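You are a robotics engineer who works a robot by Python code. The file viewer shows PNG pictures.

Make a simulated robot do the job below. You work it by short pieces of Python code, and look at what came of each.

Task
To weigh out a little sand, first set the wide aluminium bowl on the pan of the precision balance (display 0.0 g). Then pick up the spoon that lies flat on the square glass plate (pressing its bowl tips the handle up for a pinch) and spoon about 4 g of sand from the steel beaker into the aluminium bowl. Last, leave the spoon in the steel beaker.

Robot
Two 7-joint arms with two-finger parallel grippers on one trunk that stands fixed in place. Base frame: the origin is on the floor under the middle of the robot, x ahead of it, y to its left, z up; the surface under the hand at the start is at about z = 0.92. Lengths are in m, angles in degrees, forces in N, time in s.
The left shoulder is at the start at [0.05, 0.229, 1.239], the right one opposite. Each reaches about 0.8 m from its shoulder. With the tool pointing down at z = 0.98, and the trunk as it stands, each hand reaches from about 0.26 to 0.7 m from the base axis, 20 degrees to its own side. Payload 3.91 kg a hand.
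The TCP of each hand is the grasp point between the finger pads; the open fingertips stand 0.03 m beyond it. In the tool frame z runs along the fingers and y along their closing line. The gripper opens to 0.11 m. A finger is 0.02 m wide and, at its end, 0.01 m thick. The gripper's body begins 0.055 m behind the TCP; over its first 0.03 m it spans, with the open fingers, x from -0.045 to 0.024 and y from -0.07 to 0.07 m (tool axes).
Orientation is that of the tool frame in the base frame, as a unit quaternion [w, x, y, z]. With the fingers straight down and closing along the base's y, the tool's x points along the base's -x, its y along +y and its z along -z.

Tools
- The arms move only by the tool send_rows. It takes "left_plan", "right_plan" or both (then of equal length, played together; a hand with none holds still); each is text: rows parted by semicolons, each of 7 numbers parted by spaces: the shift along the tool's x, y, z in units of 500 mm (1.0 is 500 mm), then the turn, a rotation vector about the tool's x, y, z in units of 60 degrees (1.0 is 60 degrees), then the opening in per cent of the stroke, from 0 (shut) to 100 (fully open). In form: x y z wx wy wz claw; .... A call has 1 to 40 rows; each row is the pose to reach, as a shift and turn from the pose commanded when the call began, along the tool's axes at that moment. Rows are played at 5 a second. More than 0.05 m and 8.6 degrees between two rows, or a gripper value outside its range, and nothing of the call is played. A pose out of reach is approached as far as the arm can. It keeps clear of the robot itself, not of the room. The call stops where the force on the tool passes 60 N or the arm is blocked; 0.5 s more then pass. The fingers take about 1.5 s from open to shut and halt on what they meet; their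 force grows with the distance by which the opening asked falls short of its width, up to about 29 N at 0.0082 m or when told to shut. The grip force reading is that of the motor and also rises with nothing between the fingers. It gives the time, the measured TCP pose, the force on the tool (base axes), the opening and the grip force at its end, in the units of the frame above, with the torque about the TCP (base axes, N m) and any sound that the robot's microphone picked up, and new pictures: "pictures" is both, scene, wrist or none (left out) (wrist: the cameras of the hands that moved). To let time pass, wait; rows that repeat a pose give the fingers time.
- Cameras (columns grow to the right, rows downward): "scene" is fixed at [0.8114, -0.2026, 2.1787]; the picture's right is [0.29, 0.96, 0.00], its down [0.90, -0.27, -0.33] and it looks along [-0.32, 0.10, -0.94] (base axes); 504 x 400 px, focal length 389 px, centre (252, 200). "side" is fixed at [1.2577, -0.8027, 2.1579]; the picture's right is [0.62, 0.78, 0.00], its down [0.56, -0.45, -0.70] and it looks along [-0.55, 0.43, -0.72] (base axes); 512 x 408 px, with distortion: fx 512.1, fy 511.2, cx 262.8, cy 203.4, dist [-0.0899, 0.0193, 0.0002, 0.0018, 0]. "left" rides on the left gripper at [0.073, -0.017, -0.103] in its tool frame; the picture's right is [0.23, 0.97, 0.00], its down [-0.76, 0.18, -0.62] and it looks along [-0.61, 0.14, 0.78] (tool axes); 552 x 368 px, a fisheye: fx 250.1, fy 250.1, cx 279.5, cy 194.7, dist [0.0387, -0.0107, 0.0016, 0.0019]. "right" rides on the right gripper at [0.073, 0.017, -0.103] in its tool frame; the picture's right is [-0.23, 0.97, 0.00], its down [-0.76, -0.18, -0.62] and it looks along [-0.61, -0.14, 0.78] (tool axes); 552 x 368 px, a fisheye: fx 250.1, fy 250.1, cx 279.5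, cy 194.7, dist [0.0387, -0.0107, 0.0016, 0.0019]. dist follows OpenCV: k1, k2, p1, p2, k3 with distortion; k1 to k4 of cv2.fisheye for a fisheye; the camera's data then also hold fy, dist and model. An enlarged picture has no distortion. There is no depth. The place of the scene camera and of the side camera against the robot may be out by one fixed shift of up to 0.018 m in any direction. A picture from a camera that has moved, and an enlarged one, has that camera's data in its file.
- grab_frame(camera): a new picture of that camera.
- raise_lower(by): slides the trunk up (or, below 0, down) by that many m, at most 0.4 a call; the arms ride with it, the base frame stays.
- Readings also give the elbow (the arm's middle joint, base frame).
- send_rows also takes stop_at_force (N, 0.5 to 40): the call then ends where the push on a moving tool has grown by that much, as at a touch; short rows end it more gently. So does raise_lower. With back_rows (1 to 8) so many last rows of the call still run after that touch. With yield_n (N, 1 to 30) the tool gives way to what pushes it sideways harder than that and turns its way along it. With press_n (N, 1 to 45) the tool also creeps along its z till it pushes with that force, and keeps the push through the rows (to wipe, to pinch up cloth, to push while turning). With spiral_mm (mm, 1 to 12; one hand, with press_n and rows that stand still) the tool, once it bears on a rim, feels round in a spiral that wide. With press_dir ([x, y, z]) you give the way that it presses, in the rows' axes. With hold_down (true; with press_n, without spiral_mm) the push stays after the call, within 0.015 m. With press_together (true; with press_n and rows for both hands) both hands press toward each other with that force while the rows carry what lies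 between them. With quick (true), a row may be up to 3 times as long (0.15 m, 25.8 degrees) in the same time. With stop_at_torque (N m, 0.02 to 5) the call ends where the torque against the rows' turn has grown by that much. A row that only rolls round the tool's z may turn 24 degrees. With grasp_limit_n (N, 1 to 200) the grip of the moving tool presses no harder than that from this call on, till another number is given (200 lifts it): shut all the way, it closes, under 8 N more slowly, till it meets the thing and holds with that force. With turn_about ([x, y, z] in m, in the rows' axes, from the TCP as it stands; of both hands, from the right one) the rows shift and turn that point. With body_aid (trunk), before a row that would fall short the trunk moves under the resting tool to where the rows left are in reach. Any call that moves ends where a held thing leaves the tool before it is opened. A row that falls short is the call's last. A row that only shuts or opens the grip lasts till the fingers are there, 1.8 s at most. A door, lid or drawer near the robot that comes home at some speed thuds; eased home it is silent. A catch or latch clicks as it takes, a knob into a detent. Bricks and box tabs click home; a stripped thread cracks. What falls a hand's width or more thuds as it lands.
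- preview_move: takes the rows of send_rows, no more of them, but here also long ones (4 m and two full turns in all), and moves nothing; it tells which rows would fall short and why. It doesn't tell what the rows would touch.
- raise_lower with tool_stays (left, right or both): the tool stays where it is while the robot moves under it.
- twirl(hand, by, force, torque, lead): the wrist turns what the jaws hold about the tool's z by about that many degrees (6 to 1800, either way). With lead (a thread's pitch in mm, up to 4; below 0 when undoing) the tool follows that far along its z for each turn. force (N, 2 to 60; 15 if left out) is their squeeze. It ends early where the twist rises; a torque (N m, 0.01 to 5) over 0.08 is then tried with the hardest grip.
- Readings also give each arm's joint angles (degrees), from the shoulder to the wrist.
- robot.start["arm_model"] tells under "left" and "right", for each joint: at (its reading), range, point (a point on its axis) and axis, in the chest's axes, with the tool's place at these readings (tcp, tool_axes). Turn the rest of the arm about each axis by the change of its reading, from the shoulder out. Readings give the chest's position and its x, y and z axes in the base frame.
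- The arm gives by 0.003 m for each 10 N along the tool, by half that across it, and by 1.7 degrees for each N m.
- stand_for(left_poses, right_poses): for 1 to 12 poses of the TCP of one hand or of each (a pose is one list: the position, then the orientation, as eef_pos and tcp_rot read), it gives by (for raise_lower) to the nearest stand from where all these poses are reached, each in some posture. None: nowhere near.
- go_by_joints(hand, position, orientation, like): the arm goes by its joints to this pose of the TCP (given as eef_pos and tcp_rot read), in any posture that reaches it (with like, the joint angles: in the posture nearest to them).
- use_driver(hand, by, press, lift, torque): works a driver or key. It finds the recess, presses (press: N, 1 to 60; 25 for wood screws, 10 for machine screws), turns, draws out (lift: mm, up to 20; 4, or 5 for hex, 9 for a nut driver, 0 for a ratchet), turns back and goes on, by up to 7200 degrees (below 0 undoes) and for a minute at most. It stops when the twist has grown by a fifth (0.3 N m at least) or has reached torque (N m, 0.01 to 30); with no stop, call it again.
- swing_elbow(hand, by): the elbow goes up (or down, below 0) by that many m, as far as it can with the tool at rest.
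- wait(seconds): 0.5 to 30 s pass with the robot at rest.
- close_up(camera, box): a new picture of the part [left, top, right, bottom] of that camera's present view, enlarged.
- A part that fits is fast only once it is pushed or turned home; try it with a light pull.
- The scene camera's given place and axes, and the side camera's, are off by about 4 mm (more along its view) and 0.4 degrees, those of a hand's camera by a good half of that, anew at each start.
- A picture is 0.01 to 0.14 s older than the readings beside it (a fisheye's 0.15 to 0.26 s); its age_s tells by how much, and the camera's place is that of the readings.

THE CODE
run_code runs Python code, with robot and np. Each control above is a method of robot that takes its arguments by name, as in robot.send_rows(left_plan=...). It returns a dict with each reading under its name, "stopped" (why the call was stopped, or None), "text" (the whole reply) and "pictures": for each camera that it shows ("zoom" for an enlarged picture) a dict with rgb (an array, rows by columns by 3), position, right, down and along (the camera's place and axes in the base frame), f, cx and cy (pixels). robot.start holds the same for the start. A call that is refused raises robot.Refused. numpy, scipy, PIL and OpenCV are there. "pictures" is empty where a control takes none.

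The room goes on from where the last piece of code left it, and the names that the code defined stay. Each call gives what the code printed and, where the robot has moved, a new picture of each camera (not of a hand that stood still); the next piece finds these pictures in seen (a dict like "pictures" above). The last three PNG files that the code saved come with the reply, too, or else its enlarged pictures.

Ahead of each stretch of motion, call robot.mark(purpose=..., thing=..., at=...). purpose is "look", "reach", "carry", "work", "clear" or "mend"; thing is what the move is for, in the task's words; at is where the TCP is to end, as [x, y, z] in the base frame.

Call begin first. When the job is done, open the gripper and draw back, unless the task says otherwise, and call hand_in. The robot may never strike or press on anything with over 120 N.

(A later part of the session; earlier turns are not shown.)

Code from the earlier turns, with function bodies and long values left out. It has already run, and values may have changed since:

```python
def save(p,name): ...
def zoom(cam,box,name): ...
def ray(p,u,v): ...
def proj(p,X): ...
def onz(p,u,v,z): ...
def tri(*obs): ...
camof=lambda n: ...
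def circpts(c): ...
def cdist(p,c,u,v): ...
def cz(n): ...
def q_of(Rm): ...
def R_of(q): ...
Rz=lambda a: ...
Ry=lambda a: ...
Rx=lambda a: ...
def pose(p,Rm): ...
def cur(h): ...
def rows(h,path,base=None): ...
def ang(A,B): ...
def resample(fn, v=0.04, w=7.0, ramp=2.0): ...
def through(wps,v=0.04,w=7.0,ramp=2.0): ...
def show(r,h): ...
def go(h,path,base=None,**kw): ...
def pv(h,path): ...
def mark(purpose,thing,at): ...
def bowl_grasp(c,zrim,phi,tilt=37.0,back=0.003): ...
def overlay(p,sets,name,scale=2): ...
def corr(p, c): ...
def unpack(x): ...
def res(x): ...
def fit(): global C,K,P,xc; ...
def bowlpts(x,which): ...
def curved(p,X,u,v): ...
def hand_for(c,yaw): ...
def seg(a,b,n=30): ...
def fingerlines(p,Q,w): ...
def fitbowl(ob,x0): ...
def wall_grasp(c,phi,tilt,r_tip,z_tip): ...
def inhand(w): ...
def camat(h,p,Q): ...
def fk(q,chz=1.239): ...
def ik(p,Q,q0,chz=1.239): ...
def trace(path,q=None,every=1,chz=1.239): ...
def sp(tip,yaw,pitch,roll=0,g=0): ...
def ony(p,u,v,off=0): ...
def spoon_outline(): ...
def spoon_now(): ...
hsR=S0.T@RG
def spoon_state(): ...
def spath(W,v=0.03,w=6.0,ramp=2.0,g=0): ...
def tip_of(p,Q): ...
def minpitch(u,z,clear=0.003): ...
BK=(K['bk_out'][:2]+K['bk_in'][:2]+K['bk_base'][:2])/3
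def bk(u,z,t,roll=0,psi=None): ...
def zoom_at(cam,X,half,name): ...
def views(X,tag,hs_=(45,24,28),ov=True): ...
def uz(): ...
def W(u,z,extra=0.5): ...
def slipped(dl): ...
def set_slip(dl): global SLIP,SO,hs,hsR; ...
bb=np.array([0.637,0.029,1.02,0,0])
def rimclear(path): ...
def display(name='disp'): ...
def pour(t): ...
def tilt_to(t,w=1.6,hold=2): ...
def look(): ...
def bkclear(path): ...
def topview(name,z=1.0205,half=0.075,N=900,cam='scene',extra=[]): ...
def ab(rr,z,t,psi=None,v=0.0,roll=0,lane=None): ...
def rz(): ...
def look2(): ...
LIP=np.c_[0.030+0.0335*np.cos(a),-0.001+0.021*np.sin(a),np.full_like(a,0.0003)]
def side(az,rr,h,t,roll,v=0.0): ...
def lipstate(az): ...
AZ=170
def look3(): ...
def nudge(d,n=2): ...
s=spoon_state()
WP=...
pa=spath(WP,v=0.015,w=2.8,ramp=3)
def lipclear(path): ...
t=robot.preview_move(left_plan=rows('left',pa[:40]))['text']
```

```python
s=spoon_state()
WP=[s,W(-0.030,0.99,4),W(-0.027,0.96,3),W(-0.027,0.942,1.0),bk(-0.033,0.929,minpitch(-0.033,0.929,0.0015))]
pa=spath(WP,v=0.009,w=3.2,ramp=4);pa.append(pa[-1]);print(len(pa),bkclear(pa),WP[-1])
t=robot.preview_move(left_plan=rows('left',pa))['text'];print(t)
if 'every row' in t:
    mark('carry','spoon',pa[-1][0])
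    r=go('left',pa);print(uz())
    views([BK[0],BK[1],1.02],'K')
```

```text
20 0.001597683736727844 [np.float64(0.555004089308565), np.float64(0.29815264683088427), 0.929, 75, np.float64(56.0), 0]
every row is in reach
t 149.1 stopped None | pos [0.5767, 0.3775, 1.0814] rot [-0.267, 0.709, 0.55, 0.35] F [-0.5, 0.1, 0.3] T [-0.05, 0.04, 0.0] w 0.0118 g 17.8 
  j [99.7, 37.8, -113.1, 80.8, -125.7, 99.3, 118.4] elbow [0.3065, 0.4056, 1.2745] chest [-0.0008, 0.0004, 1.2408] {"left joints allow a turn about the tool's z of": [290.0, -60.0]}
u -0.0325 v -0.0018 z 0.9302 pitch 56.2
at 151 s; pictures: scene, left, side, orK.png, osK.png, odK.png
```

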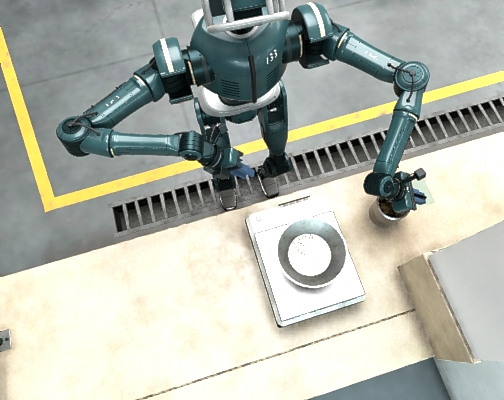

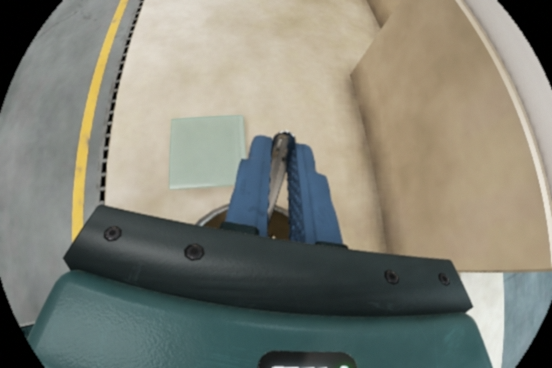

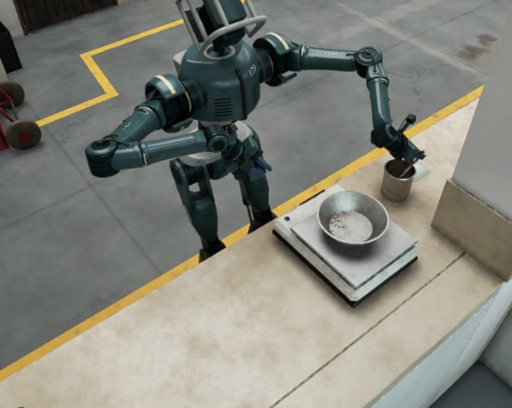

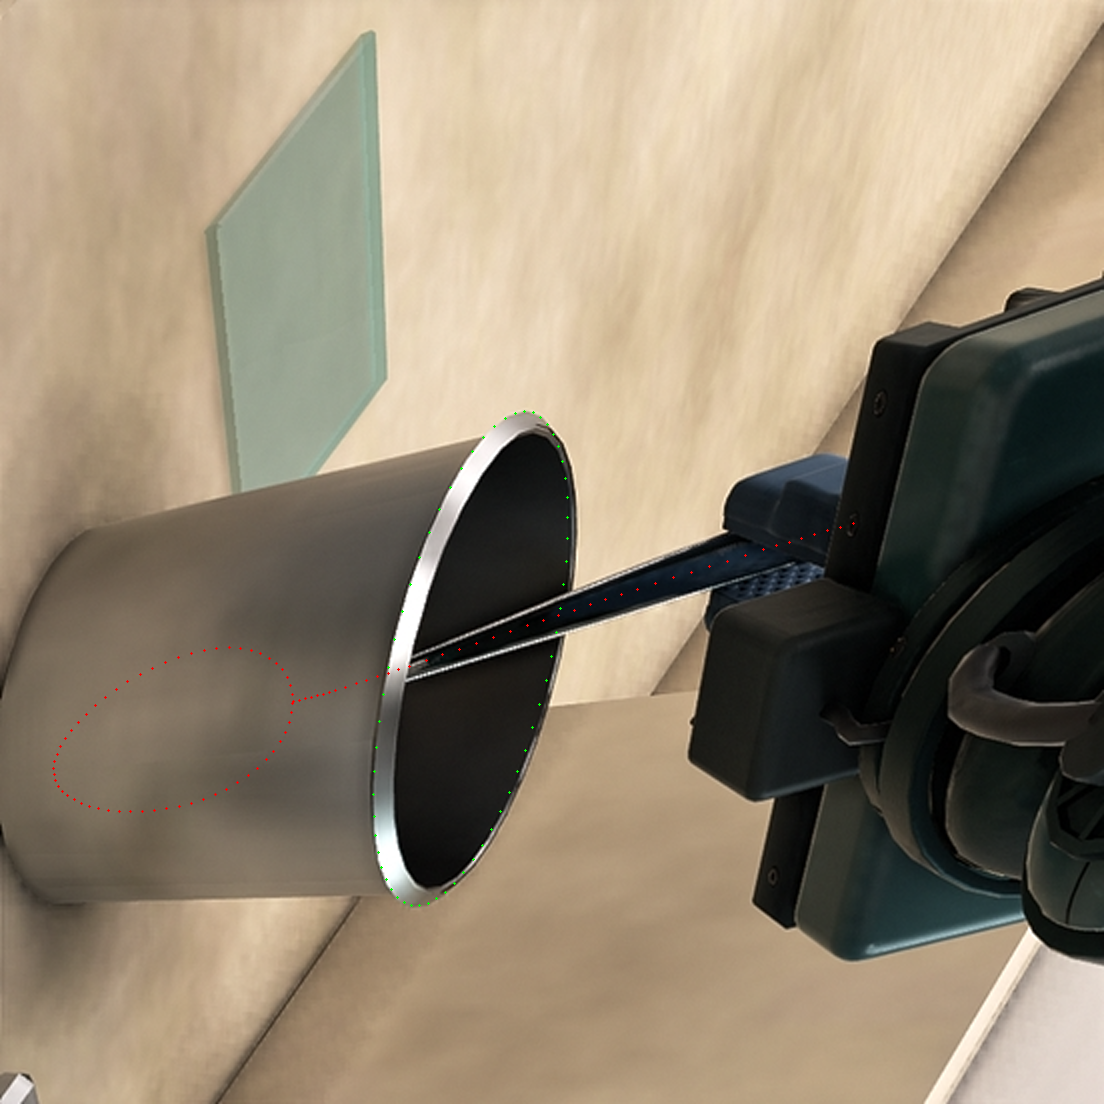

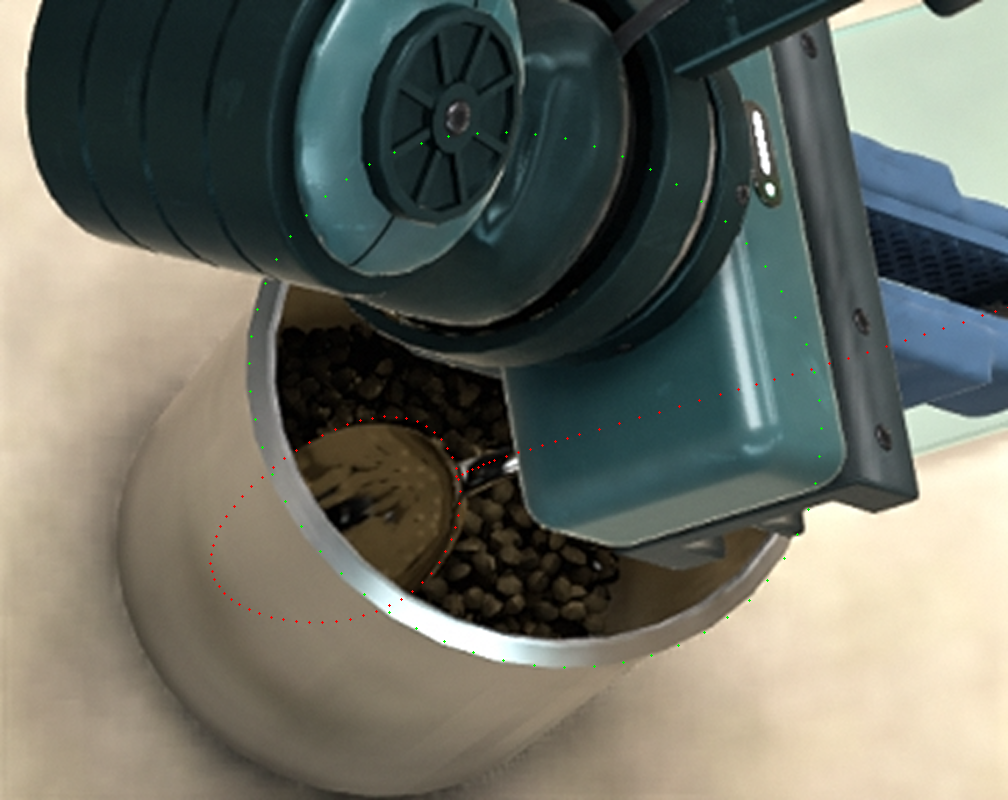

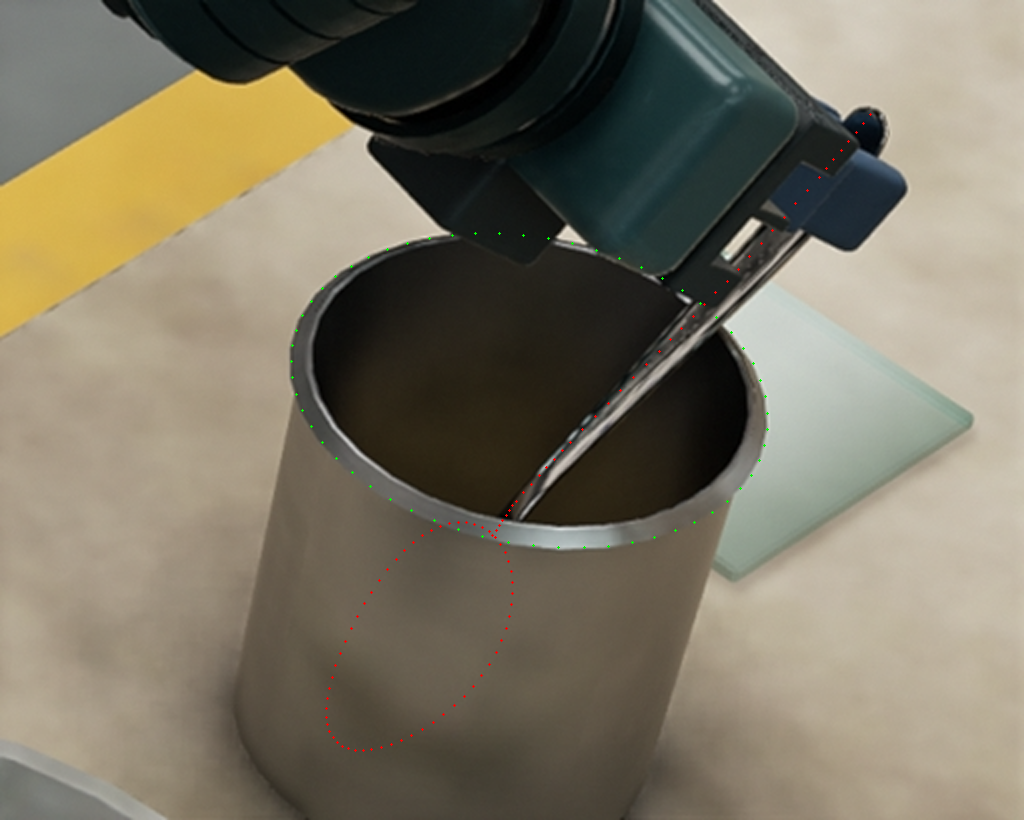

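```python
p1,R1=cur('left')
end=np.array([0.47,0.33,1.22]);Re=sp([0,0,0],70,32)[1]
pa=[(p1,R1,16),(p1,R1,24),(p1,R1,32),(p1,R1,36)]+through([(p1,R1,36),(p1-0.04*R1[:,2]+[0,0,0.015],R1,55),(end,Re,100)],v=0.025,w=4,ramp=3)
t=robot.preview_move(left_plan=rows('left',pa))['text'];print(t)
if 'every row' in t:
    mark('clear','spoon',end)
    r=go('left',pa)
    zoom('scene',[235,165,445,335],'sZ');zoom('side',[300,135,450,265],'dZ');display()
```

```text
every row is in reach
t 157.7 stopped None | pos [0.4689, 0.3312, 1.2215] rot [-0.14, 0.793, 0.559, 0.198] F [0.3, -0.3, -0.3] T [-0.01, 0.01, 0.04] w 0.1099 g 0.0 
  j [129.0, 49.6, -113.9, 101.3, -90.3, 104.8, 113.5] elbow [0.2218, 0.4544, 1.3684] chest [-0.0009, 0.0004, 1.2411] {"left joints allow a turn about the tool's z of": [280.0, -60.0]}
sZ {'position': array([ 0.8114, -0.2026,  2.1787]), 'right': array([0.287 , 0.9579, 0.    ]), 'down': array([ 0.9036, -0.2708, -0.3319]), 'along': array([-0.318 ,  0.0953, -0.9433]), 'f': 916.3, 'cx': 44.9, 'cy': 82.4, 'age_s': 0.035} (400, 504, 3)
dZ {'position': array([ 1.2577, -0.8027,  2.1579]), 'right': array([0.6201, 0.7845, 0.    ]), 'down': array([ 0.5632, -0.4451, -0.6962]), 'along': array([-0.5462,  0.4317, -0.7178]), 'f': 1590.6, 'cx': -95.9, 'cy': 215.5, 'age_s': 0.027} (410, 512, 3)
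at 158 s; pictures: scene, left, side, sZ.png, dZ.png, disp.png
```

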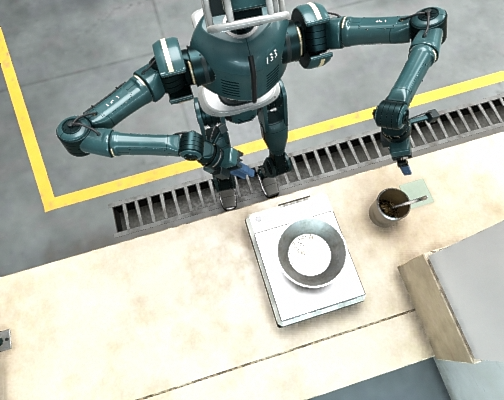

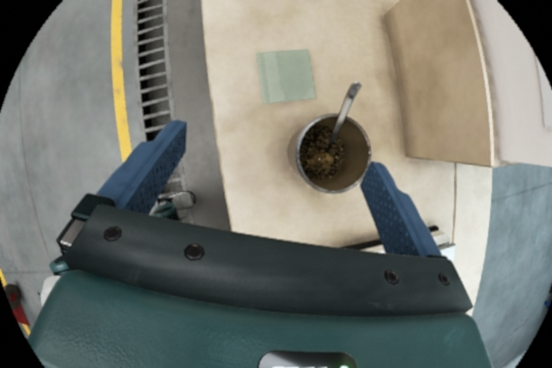

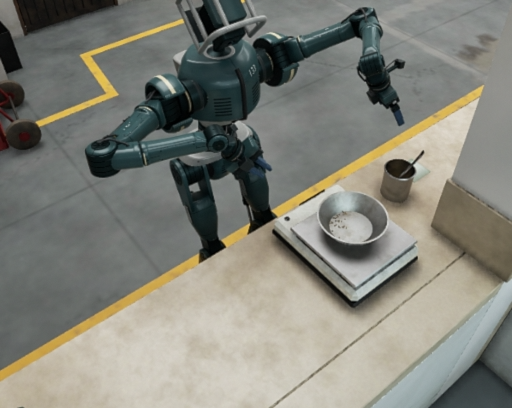

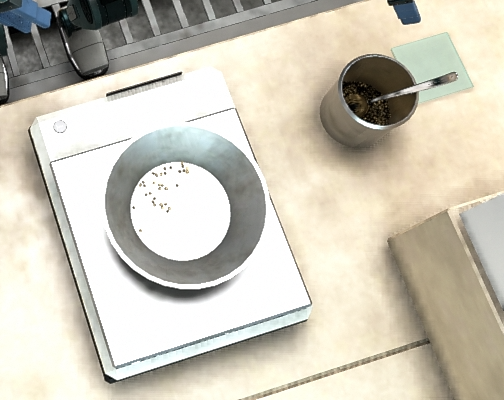

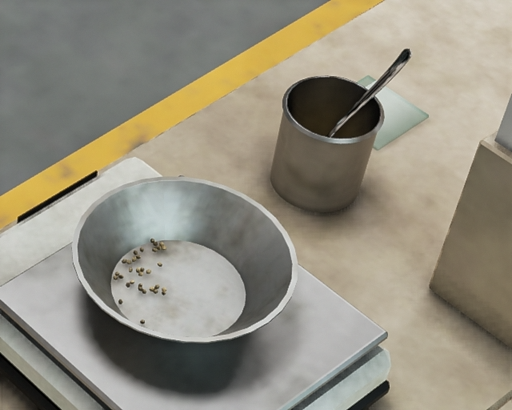

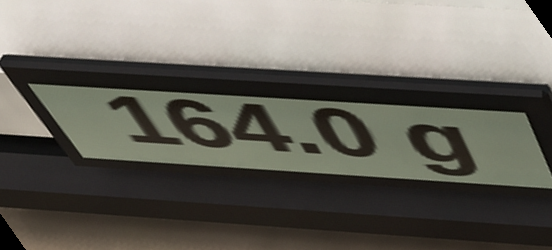

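Request:
hand_in()

```text
Handed in.
```

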